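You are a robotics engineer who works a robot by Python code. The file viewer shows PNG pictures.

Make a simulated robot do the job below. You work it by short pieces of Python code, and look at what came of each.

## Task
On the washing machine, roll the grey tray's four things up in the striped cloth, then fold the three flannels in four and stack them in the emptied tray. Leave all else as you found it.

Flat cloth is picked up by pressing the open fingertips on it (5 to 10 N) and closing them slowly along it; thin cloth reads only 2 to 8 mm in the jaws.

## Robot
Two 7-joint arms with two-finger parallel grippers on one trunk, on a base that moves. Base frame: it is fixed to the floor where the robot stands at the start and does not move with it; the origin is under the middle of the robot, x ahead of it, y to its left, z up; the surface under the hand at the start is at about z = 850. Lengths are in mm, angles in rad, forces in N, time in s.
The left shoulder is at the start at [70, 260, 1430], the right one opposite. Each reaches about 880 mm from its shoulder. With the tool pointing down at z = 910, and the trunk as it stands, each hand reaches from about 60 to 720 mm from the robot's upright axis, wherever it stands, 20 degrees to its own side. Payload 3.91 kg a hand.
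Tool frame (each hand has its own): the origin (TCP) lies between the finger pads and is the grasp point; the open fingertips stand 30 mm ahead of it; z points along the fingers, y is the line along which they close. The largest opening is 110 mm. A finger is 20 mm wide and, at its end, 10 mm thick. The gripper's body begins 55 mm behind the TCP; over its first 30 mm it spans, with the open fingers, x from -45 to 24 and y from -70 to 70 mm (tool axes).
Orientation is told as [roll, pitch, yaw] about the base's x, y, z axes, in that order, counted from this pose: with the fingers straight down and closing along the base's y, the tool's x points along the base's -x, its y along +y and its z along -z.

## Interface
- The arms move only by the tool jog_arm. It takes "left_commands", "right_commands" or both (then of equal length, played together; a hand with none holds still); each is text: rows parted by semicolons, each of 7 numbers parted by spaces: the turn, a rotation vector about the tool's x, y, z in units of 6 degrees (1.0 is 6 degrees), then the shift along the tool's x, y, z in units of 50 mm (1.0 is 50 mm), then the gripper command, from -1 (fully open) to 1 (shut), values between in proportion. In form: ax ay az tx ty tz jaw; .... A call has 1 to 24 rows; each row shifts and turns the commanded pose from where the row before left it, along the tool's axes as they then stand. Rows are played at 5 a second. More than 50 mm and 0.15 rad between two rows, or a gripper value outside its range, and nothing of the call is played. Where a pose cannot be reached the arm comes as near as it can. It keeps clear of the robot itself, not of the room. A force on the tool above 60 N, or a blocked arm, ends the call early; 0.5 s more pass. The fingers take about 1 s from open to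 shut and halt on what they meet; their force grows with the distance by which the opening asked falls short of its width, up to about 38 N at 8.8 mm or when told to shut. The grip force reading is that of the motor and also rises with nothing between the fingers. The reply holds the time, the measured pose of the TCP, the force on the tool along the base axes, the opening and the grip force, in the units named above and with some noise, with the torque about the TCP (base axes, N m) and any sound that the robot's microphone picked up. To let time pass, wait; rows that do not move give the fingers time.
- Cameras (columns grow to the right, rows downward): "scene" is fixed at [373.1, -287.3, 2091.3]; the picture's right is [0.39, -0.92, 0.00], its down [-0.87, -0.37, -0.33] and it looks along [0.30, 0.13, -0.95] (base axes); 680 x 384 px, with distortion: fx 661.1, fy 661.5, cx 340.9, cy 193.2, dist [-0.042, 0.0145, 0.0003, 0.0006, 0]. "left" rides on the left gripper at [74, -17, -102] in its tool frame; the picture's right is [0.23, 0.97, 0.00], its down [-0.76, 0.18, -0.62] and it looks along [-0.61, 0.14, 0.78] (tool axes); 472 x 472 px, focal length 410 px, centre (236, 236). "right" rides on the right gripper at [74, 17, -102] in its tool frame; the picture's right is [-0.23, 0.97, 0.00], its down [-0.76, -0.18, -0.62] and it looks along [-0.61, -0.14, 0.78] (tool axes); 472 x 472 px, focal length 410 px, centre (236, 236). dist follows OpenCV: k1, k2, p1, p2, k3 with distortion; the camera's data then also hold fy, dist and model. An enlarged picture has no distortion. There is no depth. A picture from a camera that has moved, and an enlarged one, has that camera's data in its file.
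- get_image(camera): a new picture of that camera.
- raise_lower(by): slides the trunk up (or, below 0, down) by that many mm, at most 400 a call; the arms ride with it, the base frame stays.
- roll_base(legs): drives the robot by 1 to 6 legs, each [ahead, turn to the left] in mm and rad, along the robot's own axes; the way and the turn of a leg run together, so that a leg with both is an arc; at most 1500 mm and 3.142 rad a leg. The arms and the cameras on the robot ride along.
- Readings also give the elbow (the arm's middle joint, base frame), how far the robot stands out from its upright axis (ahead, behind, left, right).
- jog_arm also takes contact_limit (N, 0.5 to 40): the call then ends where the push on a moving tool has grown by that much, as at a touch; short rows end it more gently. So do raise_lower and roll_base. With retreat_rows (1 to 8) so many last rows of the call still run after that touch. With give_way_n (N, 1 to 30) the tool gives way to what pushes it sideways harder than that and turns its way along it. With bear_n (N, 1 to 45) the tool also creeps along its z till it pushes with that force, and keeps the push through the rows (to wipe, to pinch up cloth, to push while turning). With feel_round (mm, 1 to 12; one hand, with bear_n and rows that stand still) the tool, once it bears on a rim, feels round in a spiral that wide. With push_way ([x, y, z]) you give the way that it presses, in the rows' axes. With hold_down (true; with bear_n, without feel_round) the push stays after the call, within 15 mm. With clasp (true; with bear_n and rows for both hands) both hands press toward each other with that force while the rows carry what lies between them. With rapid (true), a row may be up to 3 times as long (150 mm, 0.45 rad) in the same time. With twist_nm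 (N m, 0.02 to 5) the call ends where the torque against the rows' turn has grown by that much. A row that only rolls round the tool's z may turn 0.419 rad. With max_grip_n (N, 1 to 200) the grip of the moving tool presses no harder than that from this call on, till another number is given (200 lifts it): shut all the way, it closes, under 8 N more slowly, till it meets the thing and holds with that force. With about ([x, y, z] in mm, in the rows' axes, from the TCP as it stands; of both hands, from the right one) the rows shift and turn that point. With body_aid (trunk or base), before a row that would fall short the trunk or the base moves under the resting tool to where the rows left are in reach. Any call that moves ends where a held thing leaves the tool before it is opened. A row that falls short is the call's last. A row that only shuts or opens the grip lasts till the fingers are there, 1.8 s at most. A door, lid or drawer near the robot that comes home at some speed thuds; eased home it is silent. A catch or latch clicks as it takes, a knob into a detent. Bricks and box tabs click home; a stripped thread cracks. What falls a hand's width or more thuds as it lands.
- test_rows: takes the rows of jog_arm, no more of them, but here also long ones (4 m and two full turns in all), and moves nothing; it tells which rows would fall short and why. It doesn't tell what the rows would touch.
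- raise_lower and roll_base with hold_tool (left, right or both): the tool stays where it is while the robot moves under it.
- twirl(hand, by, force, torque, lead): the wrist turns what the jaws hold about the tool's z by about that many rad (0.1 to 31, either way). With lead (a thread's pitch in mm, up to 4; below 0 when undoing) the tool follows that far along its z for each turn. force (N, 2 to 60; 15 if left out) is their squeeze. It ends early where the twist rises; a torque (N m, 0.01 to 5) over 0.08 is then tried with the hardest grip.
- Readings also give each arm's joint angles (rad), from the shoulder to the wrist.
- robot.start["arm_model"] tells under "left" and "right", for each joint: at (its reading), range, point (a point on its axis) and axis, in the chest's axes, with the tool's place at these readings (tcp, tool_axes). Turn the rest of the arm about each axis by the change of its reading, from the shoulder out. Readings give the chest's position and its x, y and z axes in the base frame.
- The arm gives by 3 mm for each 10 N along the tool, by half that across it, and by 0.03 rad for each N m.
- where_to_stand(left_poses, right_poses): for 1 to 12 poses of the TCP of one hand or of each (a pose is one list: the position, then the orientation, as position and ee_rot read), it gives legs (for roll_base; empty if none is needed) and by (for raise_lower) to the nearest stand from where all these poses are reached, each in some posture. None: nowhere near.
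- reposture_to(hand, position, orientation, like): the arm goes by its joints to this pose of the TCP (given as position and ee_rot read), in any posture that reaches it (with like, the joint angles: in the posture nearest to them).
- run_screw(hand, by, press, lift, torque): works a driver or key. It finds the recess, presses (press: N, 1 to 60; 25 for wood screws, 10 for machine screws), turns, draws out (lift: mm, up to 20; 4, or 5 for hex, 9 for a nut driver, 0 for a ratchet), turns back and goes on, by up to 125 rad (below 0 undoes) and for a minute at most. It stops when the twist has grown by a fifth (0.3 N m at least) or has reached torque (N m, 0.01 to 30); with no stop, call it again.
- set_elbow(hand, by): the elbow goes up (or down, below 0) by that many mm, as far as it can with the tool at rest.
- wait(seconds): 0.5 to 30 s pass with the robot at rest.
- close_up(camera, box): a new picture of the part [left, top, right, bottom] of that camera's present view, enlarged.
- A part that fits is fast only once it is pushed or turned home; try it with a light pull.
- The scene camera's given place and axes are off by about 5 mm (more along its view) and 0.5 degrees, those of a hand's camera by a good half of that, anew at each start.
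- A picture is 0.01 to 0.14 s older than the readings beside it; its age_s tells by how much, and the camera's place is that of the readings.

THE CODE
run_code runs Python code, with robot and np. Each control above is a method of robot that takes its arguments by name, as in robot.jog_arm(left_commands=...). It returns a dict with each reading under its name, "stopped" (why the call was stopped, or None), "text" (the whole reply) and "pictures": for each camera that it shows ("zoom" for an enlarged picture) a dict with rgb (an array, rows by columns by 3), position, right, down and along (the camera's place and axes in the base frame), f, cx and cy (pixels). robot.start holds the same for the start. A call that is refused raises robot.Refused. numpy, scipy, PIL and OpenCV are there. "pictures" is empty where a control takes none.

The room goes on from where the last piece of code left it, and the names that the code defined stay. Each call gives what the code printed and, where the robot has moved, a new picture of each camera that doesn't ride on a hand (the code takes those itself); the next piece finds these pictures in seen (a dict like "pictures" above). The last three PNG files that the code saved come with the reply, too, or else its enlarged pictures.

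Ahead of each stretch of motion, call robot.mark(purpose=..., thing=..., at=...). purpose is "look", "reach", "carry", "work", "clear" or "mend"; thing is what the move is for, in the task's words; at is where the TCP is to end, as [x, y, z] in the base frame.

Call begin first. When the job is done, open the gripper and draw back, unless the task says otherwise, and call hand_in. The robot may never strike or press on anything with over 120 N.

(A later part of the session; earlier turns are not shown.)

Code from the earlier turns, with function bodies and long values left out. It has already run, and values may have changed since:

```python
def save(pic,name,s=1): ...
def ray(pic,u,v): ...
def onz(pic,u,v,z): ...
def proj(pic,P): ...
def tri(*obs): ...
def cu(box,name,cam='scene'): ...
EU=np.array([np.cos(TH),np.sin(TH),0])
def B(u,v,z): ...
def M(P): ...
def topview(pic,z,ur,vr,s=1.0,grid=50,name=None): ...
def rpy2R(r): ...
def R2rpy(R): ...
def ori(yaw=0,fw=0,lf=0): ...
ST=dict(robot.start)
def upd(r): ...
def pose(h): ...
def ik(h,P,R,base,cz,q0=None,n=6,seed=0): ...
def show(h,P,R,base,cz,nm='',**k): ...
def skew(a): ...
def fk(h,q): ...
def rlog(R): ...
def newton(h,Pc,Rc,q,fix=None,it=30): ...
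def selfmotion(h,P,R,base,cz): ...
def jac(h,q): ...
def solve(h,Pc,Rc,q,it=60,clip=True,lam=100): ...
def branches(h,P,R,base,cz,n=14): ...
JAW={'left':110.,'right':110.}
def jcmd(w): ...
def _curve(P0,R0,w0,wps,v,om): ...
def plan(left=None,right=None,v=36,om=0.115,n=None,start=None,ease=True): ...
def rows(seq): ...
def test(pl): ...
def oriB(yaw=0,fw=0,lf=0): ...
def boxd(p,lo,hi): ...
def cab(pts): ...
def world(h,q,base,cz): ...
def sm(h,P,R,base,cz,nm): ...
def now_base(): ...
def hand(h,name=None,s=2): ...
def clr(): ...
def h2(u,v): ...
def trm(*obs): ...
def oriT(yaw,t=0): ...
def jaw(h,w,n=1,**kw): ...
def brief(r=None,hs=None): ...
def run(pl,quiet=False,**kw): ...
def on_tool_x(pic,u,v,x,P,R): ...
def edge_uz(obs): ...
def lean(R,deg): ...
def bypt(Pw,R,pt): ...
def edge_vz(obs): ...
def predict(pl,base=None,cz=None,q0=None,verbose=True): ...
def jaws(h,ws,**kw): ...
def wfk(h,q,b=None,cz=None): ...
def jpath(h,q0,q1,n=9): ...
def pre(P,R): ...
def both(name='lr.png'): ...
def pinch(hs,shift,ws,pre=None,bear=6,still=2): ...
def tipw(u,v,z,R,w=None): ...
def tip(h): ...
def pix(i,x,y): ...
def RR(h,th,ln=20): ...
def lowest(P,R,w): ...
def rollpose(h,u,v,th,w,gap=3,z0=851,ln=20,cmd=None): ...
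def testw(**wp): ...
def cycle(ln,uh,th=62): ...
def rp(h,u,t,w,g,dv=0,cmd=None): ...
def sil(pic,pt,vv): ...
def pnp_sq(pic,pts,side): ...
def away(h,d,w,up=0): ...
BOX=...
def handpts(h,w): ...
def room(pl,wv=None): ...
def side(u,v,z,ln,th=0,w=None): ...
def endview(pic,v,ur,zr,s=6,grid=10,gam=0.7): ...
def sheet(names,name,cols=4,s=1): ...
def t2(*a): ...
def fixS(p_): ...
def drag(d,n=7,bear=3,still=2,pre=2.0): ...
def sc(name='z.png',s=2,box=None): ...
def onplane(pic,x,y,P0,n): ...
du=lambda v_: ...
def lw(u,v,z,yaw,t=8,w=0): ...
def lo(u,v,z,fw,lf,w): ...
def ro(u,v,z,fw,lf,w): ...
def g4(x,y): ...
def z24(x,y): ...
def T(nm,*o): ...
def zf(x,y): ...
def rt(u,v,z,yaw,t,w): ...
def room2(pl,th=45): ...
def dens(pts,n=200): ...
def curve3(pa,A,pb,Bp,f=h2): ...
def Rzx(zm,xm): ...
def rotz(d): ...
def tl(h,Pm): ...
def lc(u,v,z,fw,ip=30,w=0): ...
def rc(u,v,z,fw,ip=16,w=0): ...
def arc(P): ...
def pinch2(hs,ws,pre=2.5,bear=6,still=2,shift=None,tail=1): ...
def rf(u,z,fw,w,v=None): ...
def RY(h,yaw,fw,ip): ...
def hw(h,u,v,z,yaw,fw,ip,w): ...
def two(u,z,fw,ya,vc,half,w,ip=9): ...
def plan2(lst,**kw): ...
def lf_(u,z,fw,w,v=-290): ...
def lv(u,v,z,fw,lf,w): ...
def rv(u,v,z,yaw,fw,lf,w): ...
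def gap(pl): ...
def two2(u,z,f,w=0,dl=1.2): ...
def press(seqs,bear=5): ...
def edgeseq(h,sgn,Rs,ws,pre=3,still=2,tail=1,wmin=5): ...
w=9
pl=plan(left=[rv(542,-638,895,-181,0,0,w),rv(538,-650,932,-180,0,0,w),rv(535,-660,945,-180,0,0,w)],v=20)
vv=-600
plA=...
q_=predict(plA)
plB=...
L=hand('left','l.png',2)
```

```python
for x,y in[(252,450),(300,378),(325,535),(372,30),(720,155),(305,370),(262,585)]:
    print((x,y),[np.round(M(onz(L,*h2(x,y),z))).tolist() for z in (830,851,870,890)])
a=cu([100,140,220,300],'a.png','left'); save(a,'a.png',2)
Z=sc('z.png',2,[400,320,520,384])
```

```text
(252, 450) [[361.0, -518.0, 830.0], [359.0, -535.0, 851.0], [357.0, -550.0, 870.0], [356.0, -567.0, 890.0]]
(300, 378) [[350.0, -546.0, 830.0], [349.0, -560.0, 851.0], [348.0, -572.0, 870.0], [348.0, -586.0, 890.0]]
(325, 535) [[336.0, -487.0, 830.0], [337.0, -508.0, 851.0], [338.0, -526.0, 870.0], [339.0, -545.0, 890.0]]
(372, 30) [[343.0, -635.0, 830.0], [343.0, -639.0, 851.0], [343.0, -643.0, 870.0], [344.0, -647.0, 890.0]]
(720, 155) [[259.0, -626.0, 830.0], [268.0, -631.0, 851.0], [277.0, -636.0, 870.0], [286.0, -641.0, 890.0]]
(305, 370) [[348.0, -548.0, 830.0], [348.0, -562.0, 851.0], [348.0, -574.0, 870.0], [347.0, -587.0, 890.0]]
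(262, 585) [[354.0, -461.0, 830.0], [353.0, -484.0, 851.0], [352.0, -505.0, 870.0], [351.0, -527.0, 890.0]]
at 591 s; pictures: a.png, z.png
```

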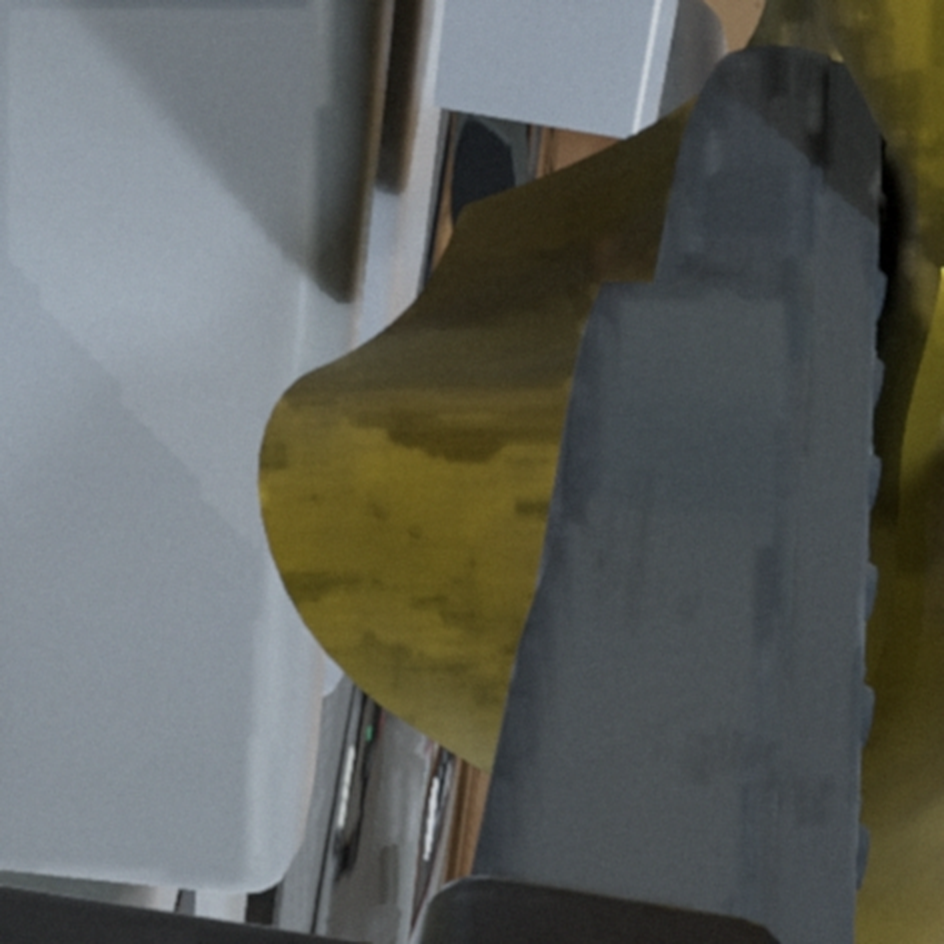

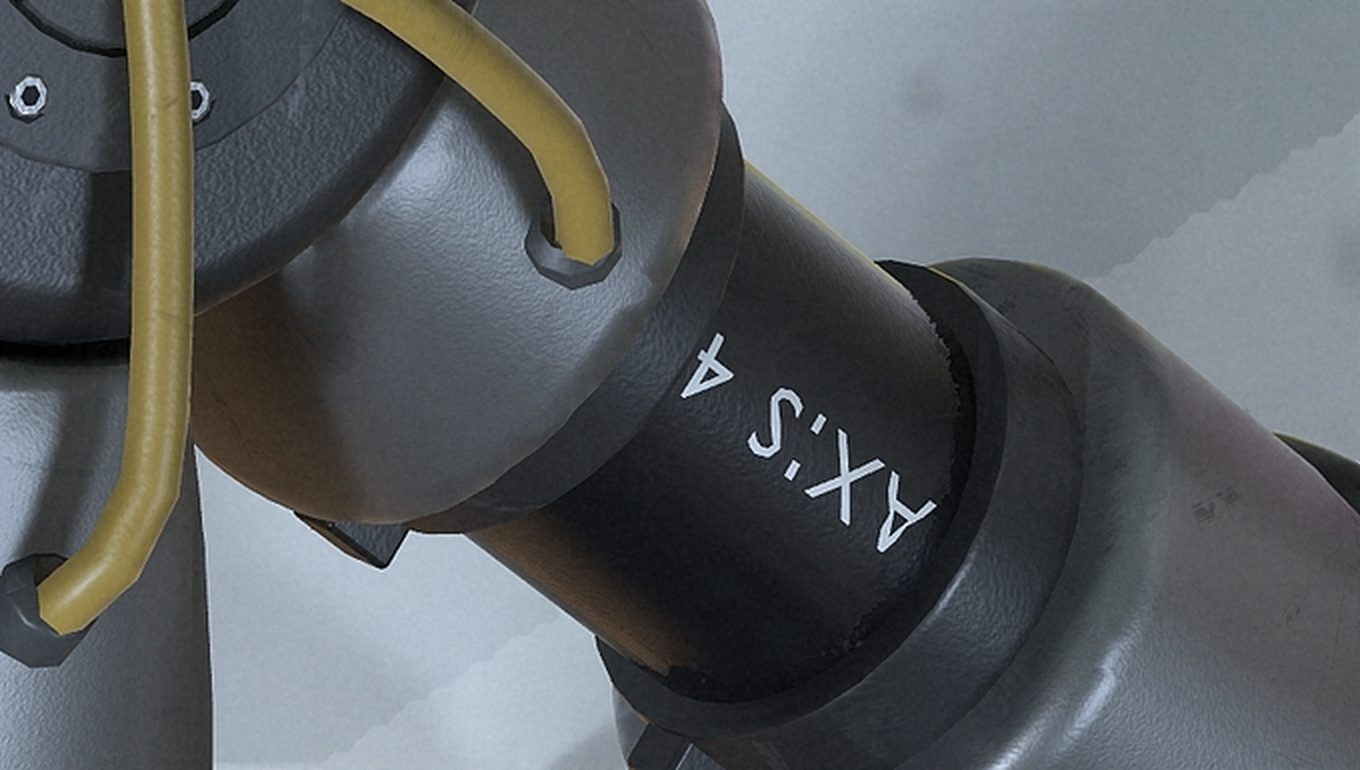

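```python
plB=plan(left=[rv(365,vv,884,-270,-14,0,w),rv(425,vv,878,-270,-25,0,w),rv(480,vv,874,-270,-31,0,w)],v=18)
run(plB)
L=hand('left','l.png',2); Z=sc('z.png',2,[420,260,560,384]); print(tip('left'))
```

```text
t=594.2 stopped=None
 l uvz [ 495.  -600.3  900.6] z^ [-0.51, -0.0, -0.86] yaw 90 w 10.5 gf 5.0 F [-0.5 -0.8 -0.6] elbow [ 437.5 -465.5 1253. ] q [1.77, -0.04, -2.33, 1.23, -1.09, 0.94, -1.93]
 base [186.7, -665.2, 0.283] chest z 1200 cab {'left': 192, 'right': 150}
[ 479.7 -600.4  874.7]
at 594 s; pictures: scene, l.png, z.png
```

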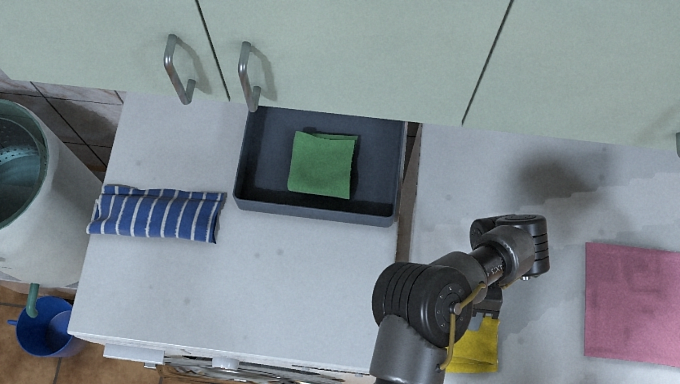

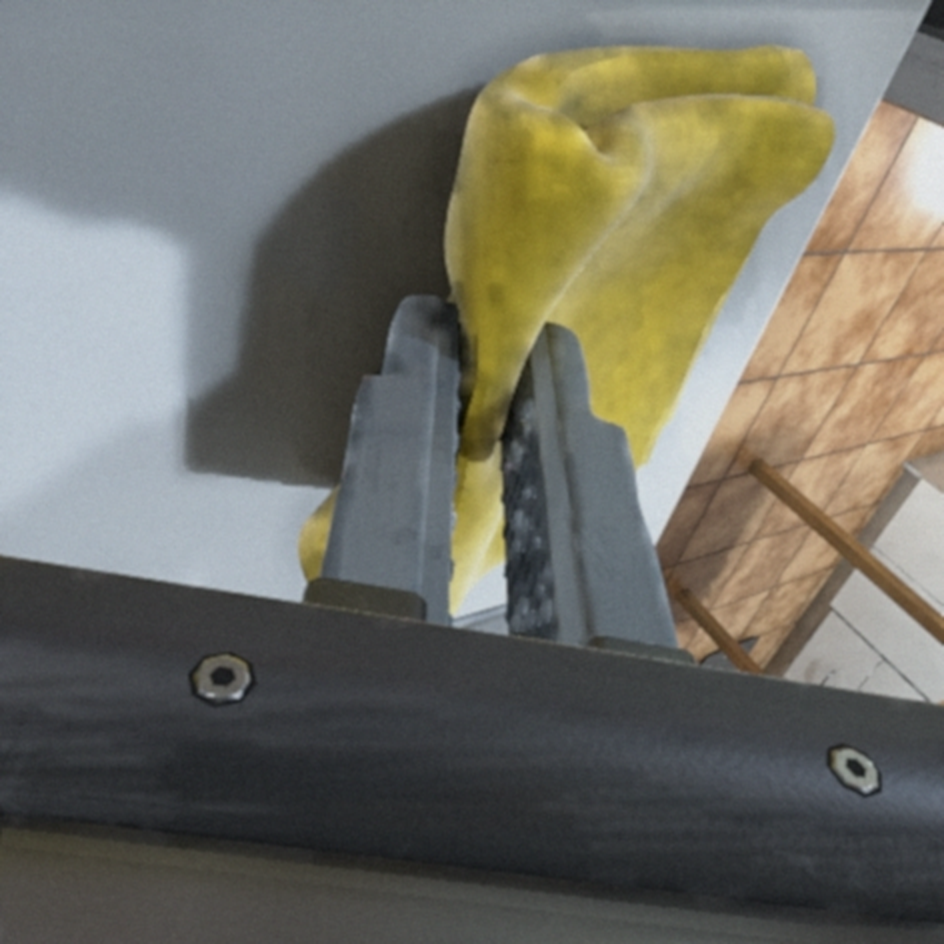

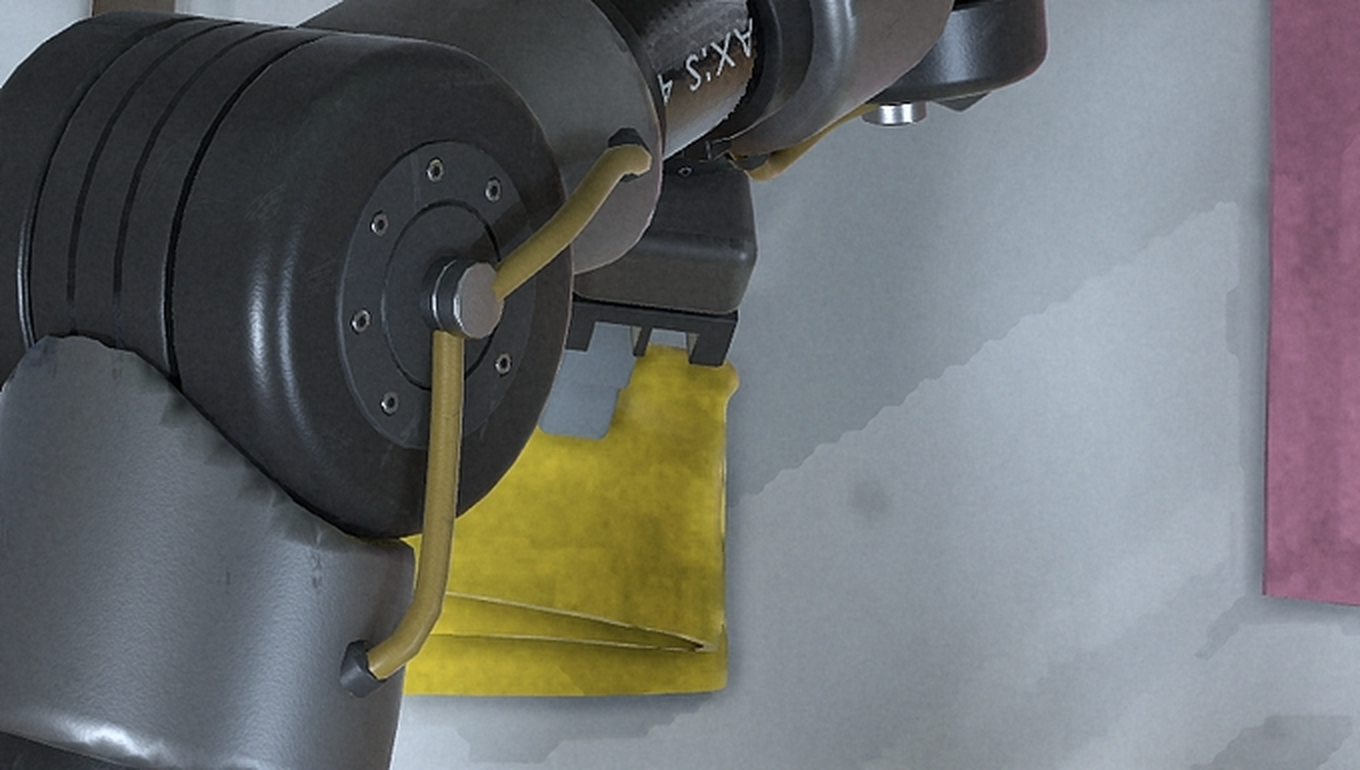

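```python
for nm,x,y,z in [('low R',724,690,858),('low L',405,694,858),('up R',724,650,866),('up 2nd L',440,634,863),('up top L',446,594,867),('side',724,450,868)]:
    print(nm,np.round(M(onz(Z,*h2(x,y),z)),1))
print(np.round(M(onz(L,*h2(812,70),857)),1),np.round(M(onz(L,*h2(832,130),866)),1),np.round(M(onz(L,*h2(642,465),857)),1))
```

```text
low R [ 403.  -654.4  858. ]
low L [ 390.7 -561.5  858. ]
up R [ 413.6 -652.2  866. ]
up 2nd L [ 408.6 -569.8  863. ]
up top L [ 419.8 -570.2  867. ]
side [ 471.1 -649.3  868. ]
[ 396.  -649.8  857. ] [ 392.9 -640.7  866. ] [ 392.8 -539.7  857. ]
at 594 s; pictures: none, as the robot has not moved
```

```python
pl=plan(left=[rv(500,vv,886,-270,-28,0,36),rv(520,vv,912,-268,-18,0,42),rv(515,vv+5,945,-255,-6,0,50)],v=18,start={'left':(*pose('left'),32)})
predict(pl); room(pl)
robot.mark(purpose='clear',thing='yellow flannel',at=pl['left'][-1][0].tolist())
jaw('left',32)
run(pl)
L=hand('left','l.png',2); Z=sc('z.png',2,[420,260,560,384]); print(tip('left'))
topview(L,866,(360,560),(-700,-500),s=4.5,grid=20,name='tv.png')
```

```text
pred left min cab 150 at 5 max err 0.3 [1.95, 0.15, -2.09, 1.61, -1.11, 0.46, -1.44] [ 420.9 -402.2 1324.8]
room left {('finger', 'counter'): (np.float64(9.2), 0.0)}
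t=597.0 stopped=None
 l uvz [ 518.7 -594.8  975.2] z^ [-0.11, -0.0, -0.99] yaw 105 w 48.8 gf 0.1 F [-0.3 -0.5 -0.3] elbow [ 420.5 -402.3 1325. ] q [1.95, 0.14, -2.09, 1.6, -1.11, 0.47, -1.44]
 base [186.7, -665.2, 0.283] chest z 1200 cab {'left': 159, 'right': 150}
[ 515.5 -594.9  945.4]
at 597 s; pictures: scene, l.png, z.png, tv.png
```

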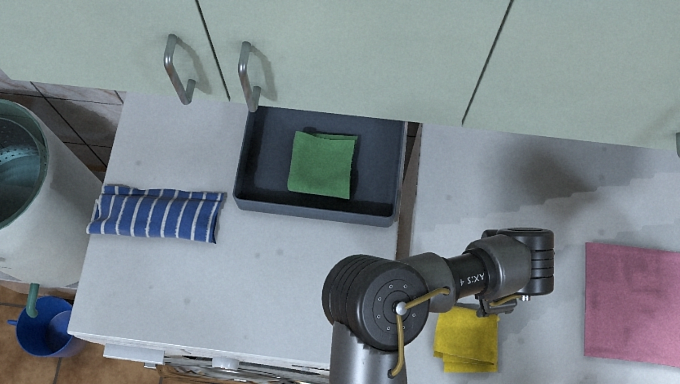

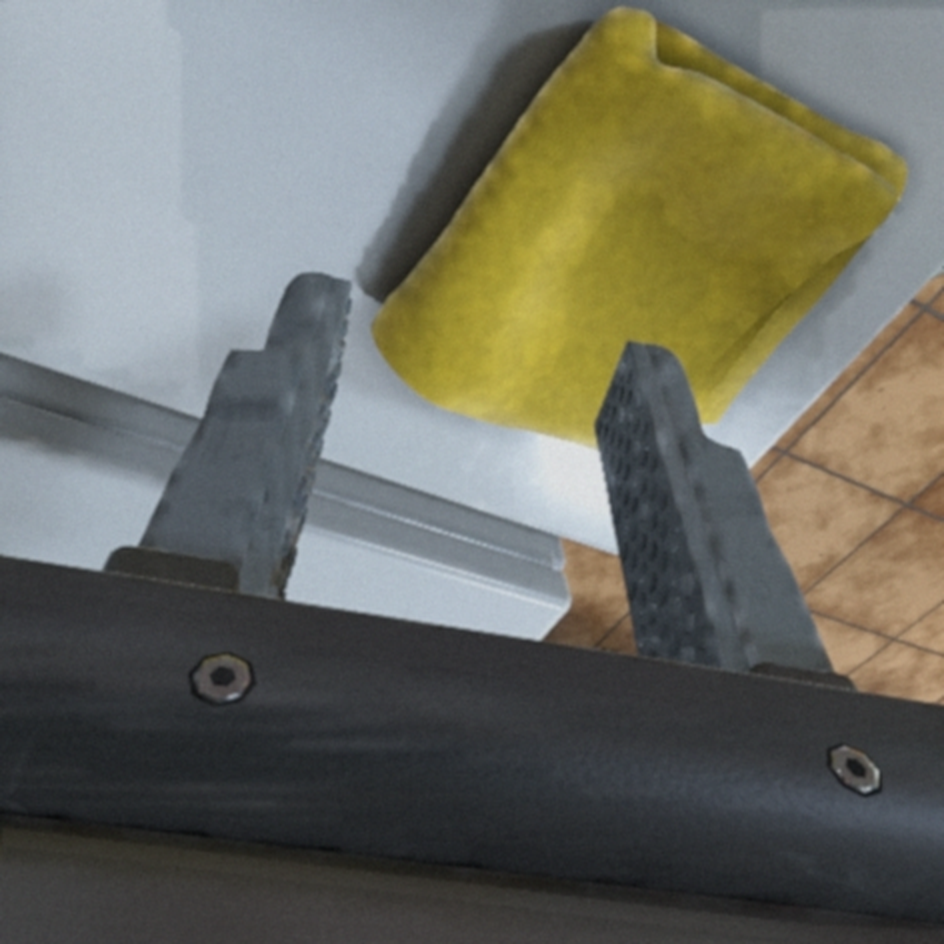

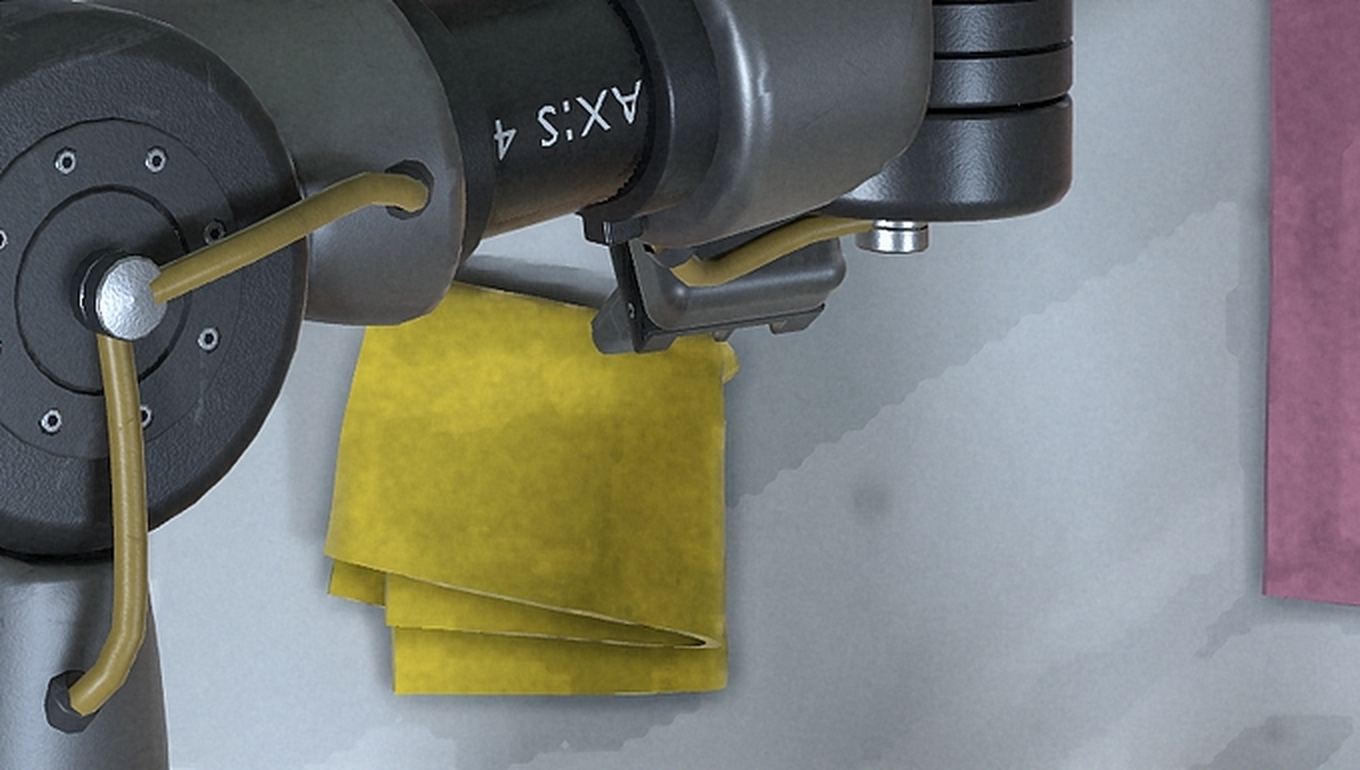

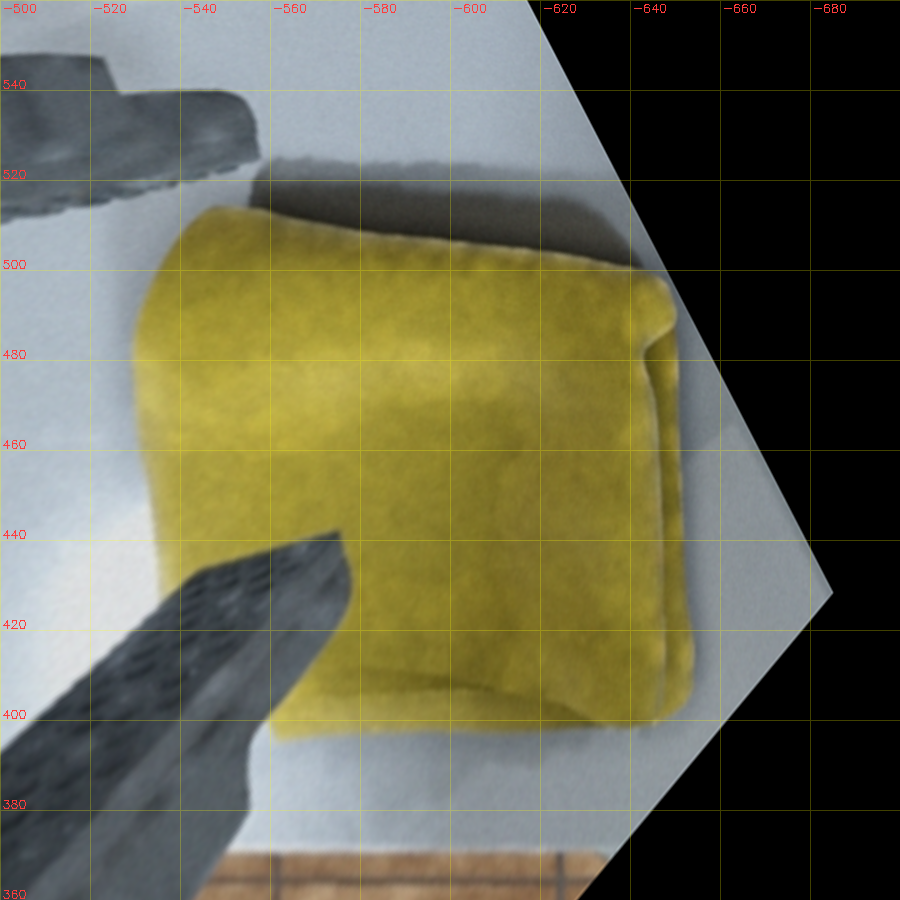

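```python
ZP=Z; LP=L
for nm,x,y,z in [('L4',327,553,868),('L1',329,595,855),('L3',387,625,863),('L2',394,693,858),('L2r',724,690,858),('tube',722,648,866)]:
    print(nm,np.round(M(onz(Z,*h2(x,y),z)),1))
pl=plan(left=[rv(460,-596,925,-263,2,0,45),rv(422,-597,886,-268,6,0,42)],v=22)
predict(pl); test(pl)
robot.mark(purpose='reach',thing='end of the yellow flannel',at=pl['left'][-1][0].tolist())
run(pl)
L=hand('left','l.png',2); print(tip('left'))
```

```text
L4 [ 427.3 -534.5  868. ]
L1 [ 416.7 -537.6  855. ]
L3 [ 409.3 -554.2  863. ]
L2 [ 390.6 -558.2  858. ]
L2r [ 403.  -654.4  858. ]
tube [ 414.1 -651.6  866. ]
pred left min cab 159 at 0 max err 0.2 [1.89, 0.15, -2.09, 2.13, -1.05, -0.06, -1.2] [ 427.4 -400.8 1303.8]
TEST (7 rows): every row is in reach
t=598.8 stopped=None
 l uvz [ 418.7 -596.7  915.6] z^ [0.1, 0.0, -0.99] yaw 92 w 42.5 gf 0.0 F [-0.3 -0.9  0. ] elbow [ 427.6 -399.2 1301. ] q [1.88, 0.14, -2.07, 2.12, -1.06, -0.06, -1.2]
 base [186.7, -665.2, 0.283] chest z 1200 cab {'left': 222, 'right': 150}
[ 421.8 -596.6  885.8]
at 599 s; pictures: scene, l.png
```

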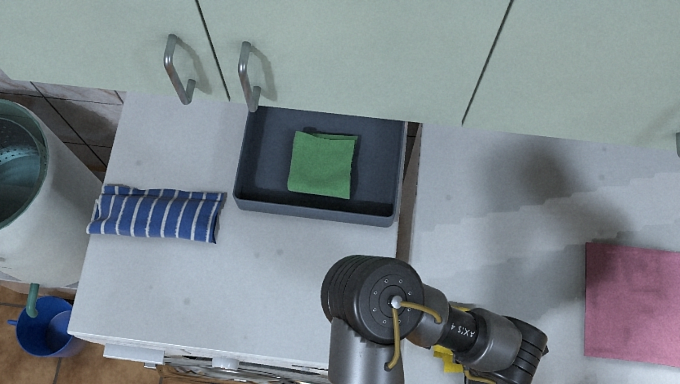

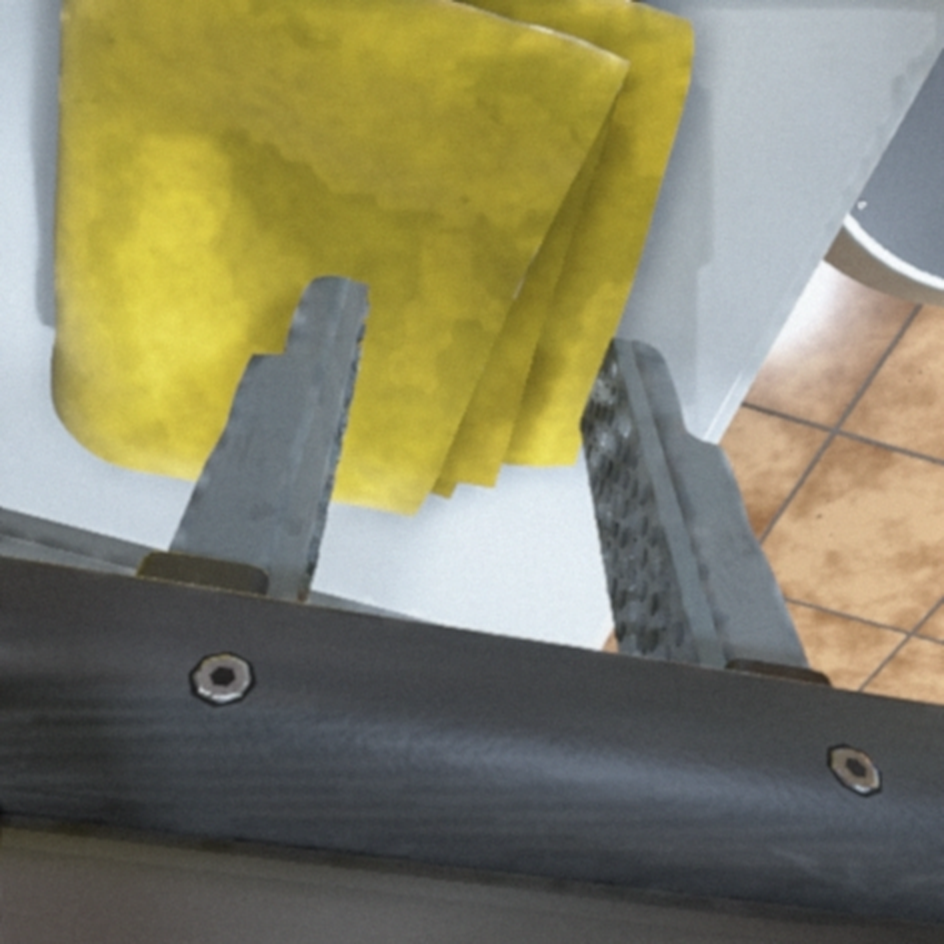

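```python
T('L4 corner',(L,*h2(416,515)),(ZP,*h2(327,553)))
T('L1 corner',(L,*h2(451,497)),(ZP,*h2(329,595)))
T('L3 corner',(L,*h2(496,487)),(ZP,*h2(387,625)))
T('L2 corner',(L,*h2(576,464)),(ZP,*h2(394,693)))
T('L2 tube',(L,*h2(692,25)),(ZP,*h2(724,688)))
T('L4 tube',(L,*h2(628,62)),(ZP,*h2(720,648)))
for nm,pts,z in [('L4',[(470,398),(515,296),(570,178)],868),('L3',[(520,400),(545,315),(580,205)],864),('L2',[(600,390),(635,280),(670,150)],859)]:
    print(nm,[np.round(M(onz(L,*h2(x,y),z)),1).tolist() for x,y in pts])
```

```text
L4 corner [ 424.6 -535.2  865.6] [3. 3.]
L1 corner [ 415.2 -537.5  857.5] [1.2 1.2]
L3 corner [ 407.2 -553.6  869.4] [1.5 1.5]
L2 corner [ 389.3 -558.6  858.8] [1.4 1.4]
L2 tube [ 402.2 -653.3  865.2] [0.9 0.9]
L4 tube [ 411.9 -648.   881.1] [0.7 0.7]
L4 [[417.8, -574.7, 868.0], [415.5, -600.6, 868.0], [412.7, -625.6, 868.0]]
L3 [[406.8, -575.2, 864.0], [408.0, -596.6, 864.0], [408.8, -620.2, 864.0]]
L2 [[389.9, -580.5, 859.0], [392.4, -607.3, 859.0], [395.9, -633.1, 859.0]]
at 599 s; pictures: none, as the robot has not moved
```

```python
pl=plan(left=[rv(421.5,-597,862,-268,1.5,0,37)],v=12)
run(pl,contact_limit=2.5)
L=hand('left','l.png',2); print(tip('left'))
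```

```text
t=600.9 stopped=stopped in row 4 (left hand): the force on the tool changed by as much as was asked; the commanded pose now li
 l uvz [ 421.4 -597.5  893.2] z^ [0.03, -0.0, -1.0] yaw 92 w 36.7 gf 0.0 F [ 0.1 -0.5  2. ] elbow [ 432.3 -397.4 1282. ] q [1.83, 0.15, -2.1, 2.04, -1.02, -0.01, -1.28]
 base [186.7, -665.2, 0.283] chest z 1201 cab {'left': 219, 'right': 150}
[ 422.2 -597.6  863.2]
at 601 s; pictures: scene, l.png
```

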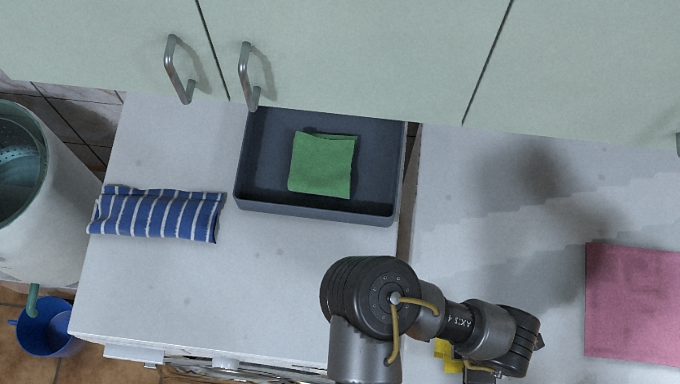

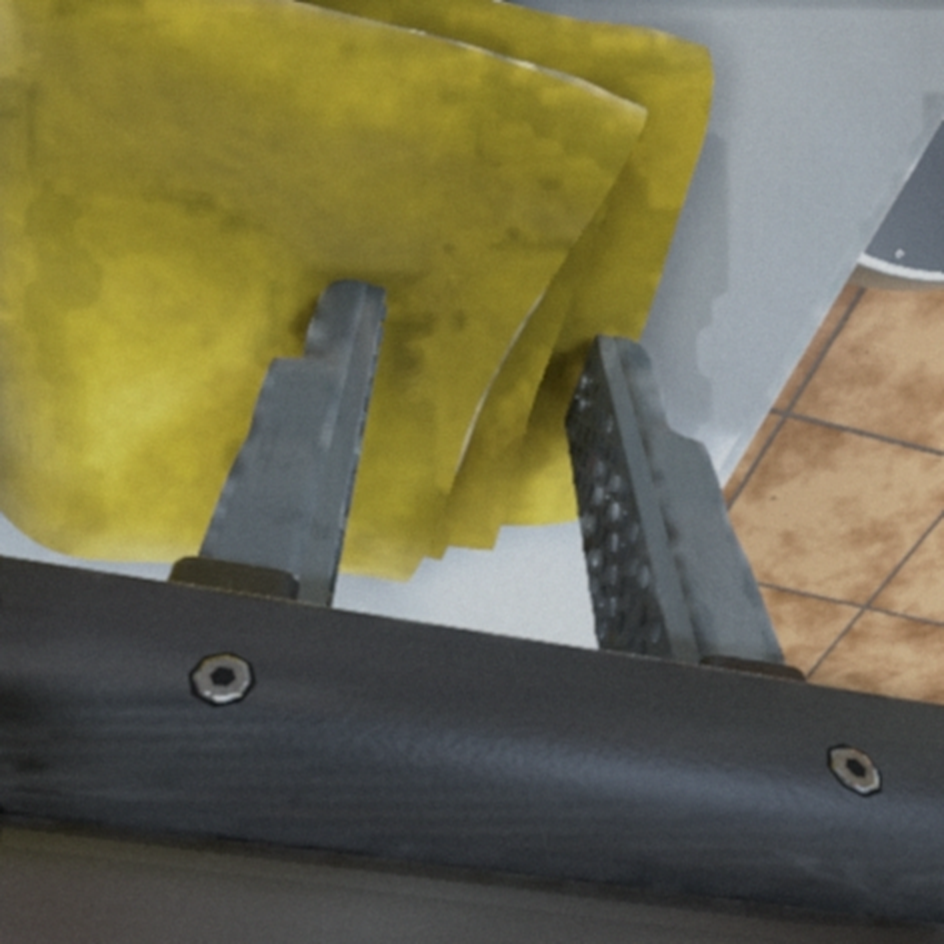

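```python
P,R_=pose('left'); sg=np.sign(R_[:,1]@EU); JAW['left']=37
s=edgeseq('left',sg,[ori(-268,f,0) for f in (2,2.5,3.5,5,6,6)],[32,27,22,17,12,6],pre=0.2,still=0,wmin=9)
s=[s[0]]+s[2:]
run({'left':s})
L=hand('left','l.png',2); print(tip('left'))
```

```text
t=602.3 stopped=None
 l uvz [ 431.9 -596.8  893. ] z^ [0.11, -0.0, -0.99] yaw 92 w 7.8 gf 7.1 F [-1.2 -1.1  2.6] elbow [ 432.4 -400.5 1283. ] q [1.83, 0.14, -2.12, 2.06, -1.03, -0.1, -1.26]
 base [186.7, -665.2, 0.283] chest z 1201 cab {'left': 219, 'right': 150}
[ 435.  -596.8  863.2]
at 602 s; pictures: scene, l.png
```

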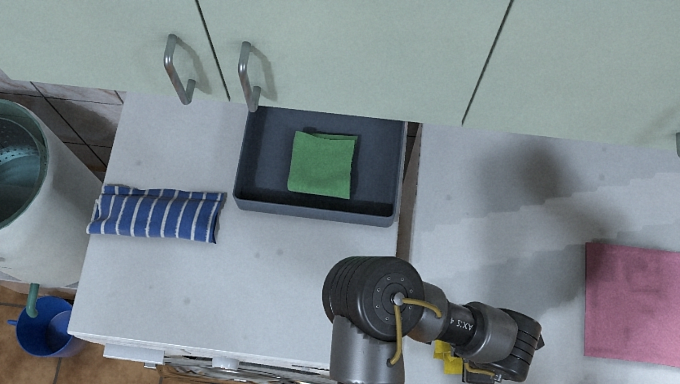

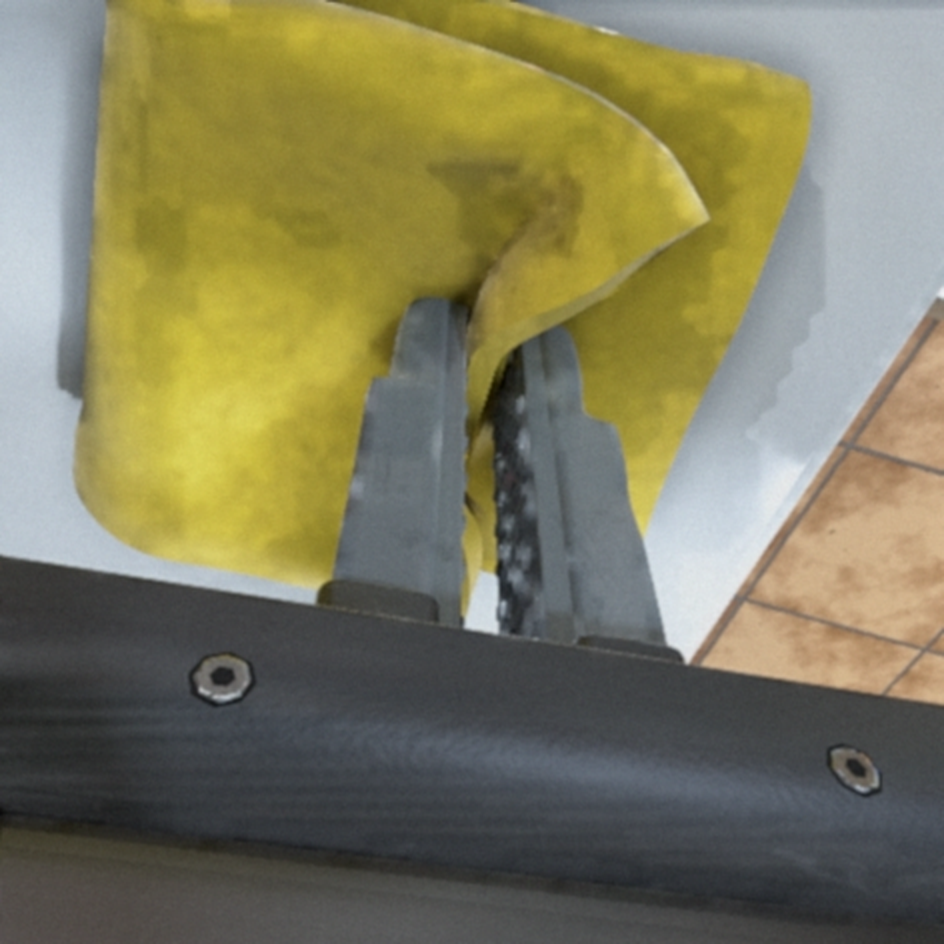

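```python
w=6
pl=plan(left=[rv(445,-597,890,-268,6,0,w),rv(480,-597,945,-266,8,0,w),rv(495,-595,990,-258,10,0,w)],v=24)
predict(pl); test(pl)
robot.mark(purpose='carry',thing='yellow flannel',at=lf_(743,896,30,w)[0].tolist())
run(pl)
L=hand('left','l.png',2); Z=sc('z.png',2,[420,260,560,384]); print(tip('left'))
```

```text
pred left min cab 219 at 8 max err 0.2 [2.08, 0.21, -2.01, 1.96, -1.11, 0.16, -1.21] [ 398.8 -380.1 1371.8]
TEST (8 rows): every row is in reach
t=604.4 stopped=None
 l uvz [ 490.7 -595.1 1019. ] z^ [0.17, 0.0, -0.98] yaw 102 w 7.8 gf 5.4 F [-0.5 -0.9 -0.6] elbow [ 398.7 -380.3 1371. ] q [2.07, 0.2, -2.01, 1.95, -1.11, 0.17, -1.22]
 base [186.7, -665.2, 0.283] chest z 1201 cab {'left': 218, 'right': 150}
[ 496.  -595.1  989.5]
at 605 s; pictures: scene, l.png, z.png
```

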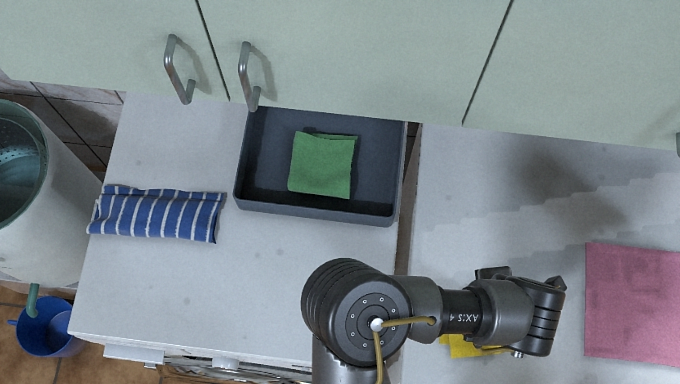

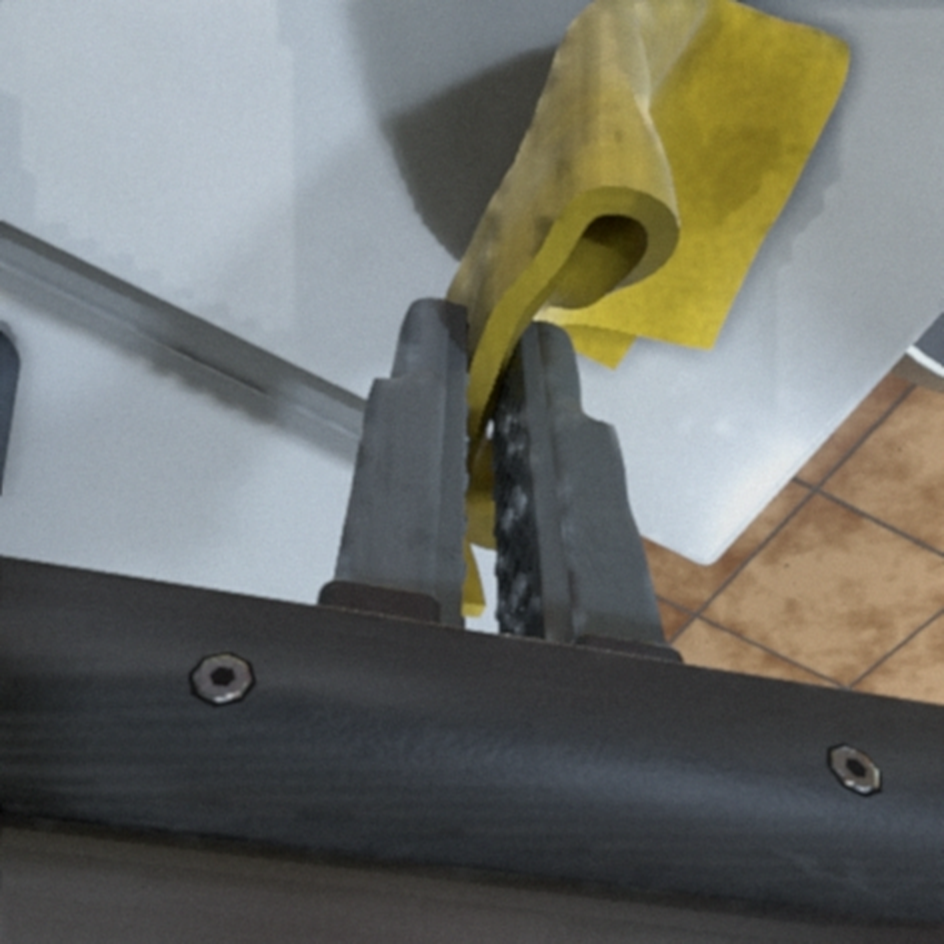

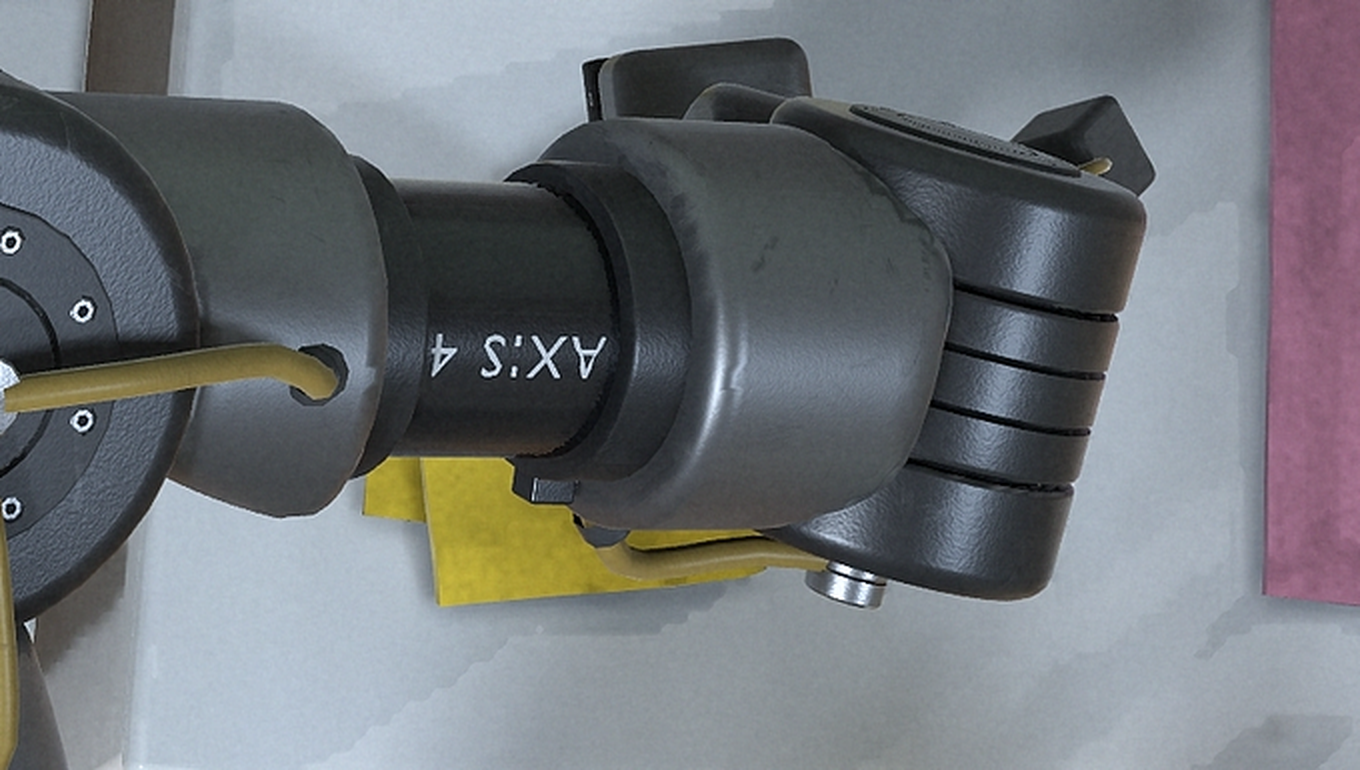

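```python
vt=-291
pl=plan(left=[rv(505,-575,1048,-236,16,0,w),rv(530,-480,1102,-178,30,0,w),rv(600,-350,1120,-118,43,0,w),rv(685,vt,1108,-90,49,0,w),rv(705,vt,1066,-90,48,0,w)],v=32,om=0.138)
print(len(pl['left'])); q_=predict(pl); room2(pl,100); test(pl)
plB=plan(left=[rv(730,vt,1035,-90,48,0,w),rv(775,vt,995,-90,48,0,w),rv(820,vt,958,-90,47,0,w),rv(785,vt,930,-90,38,0,w),rv(743,vt,898,-90,30,0,w)],v=16,start={'left':pl['left'][-1]})
predict(plB,q0=q_); room(plB); room2(plB,100)
```

```text
26
pred left min cab 139 at 23 max err 0.2 [1.97, 0.92, -1.97, 1.67, -0.84, -0.33, 0.68] [ 299.8 -146.8 1288.9]
cupboard left {('body', 'cupb'): (75, 22), ('wrist', 'cupb'): (88, 23), ('wrist', 'handle'): (91, 23)}
TEST (25 rows): every row is in reach
pred left min cab 142 at 1 max err 0.3 [1.68, 0.65, -2.04, 1.15, -0.79, -0.03, 0.56] [ 380.7 -223.2 1222.7]
room left {('body', 'tn'): (np.float64(14.0), 16.5)}
cupboard left {}
at 605 s; pictures: scene
```

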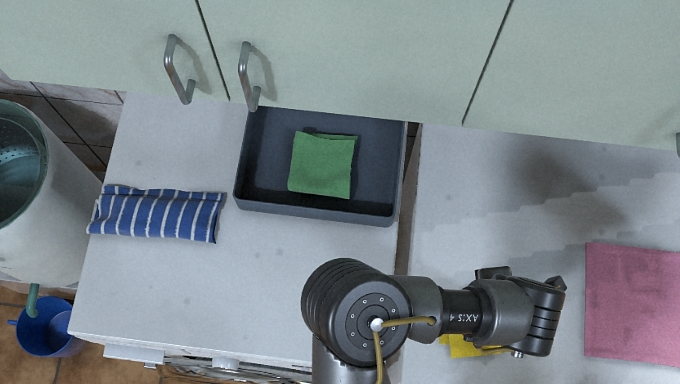

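```python
run(pl)
L=hand('left','l.png',2); Z=sc('z.png',2,[200,90,440,240]); print(tip('left'))
```

```text
t=610.7 stopped=None
 l uvz [ 682.6 -291.3 1086.4] z^ [0.74, 0.0, -0.67] yaw -90 w 7.4 gf 5.1 F [-0.5 -1.7 -1.2] elbow [ 300.4 -148.7 1299. ] q [2.01, 0.9, -2.04, 1.68, -0.81, -0.32, 0.71]
 base [186.7, -665.2, 0.283] chest z 1201 cab {'left': 143, 'right': 150}
[ 704.9 -291.3 1066.3]
at 611 s; pictures: scene, l.png, z.png
```

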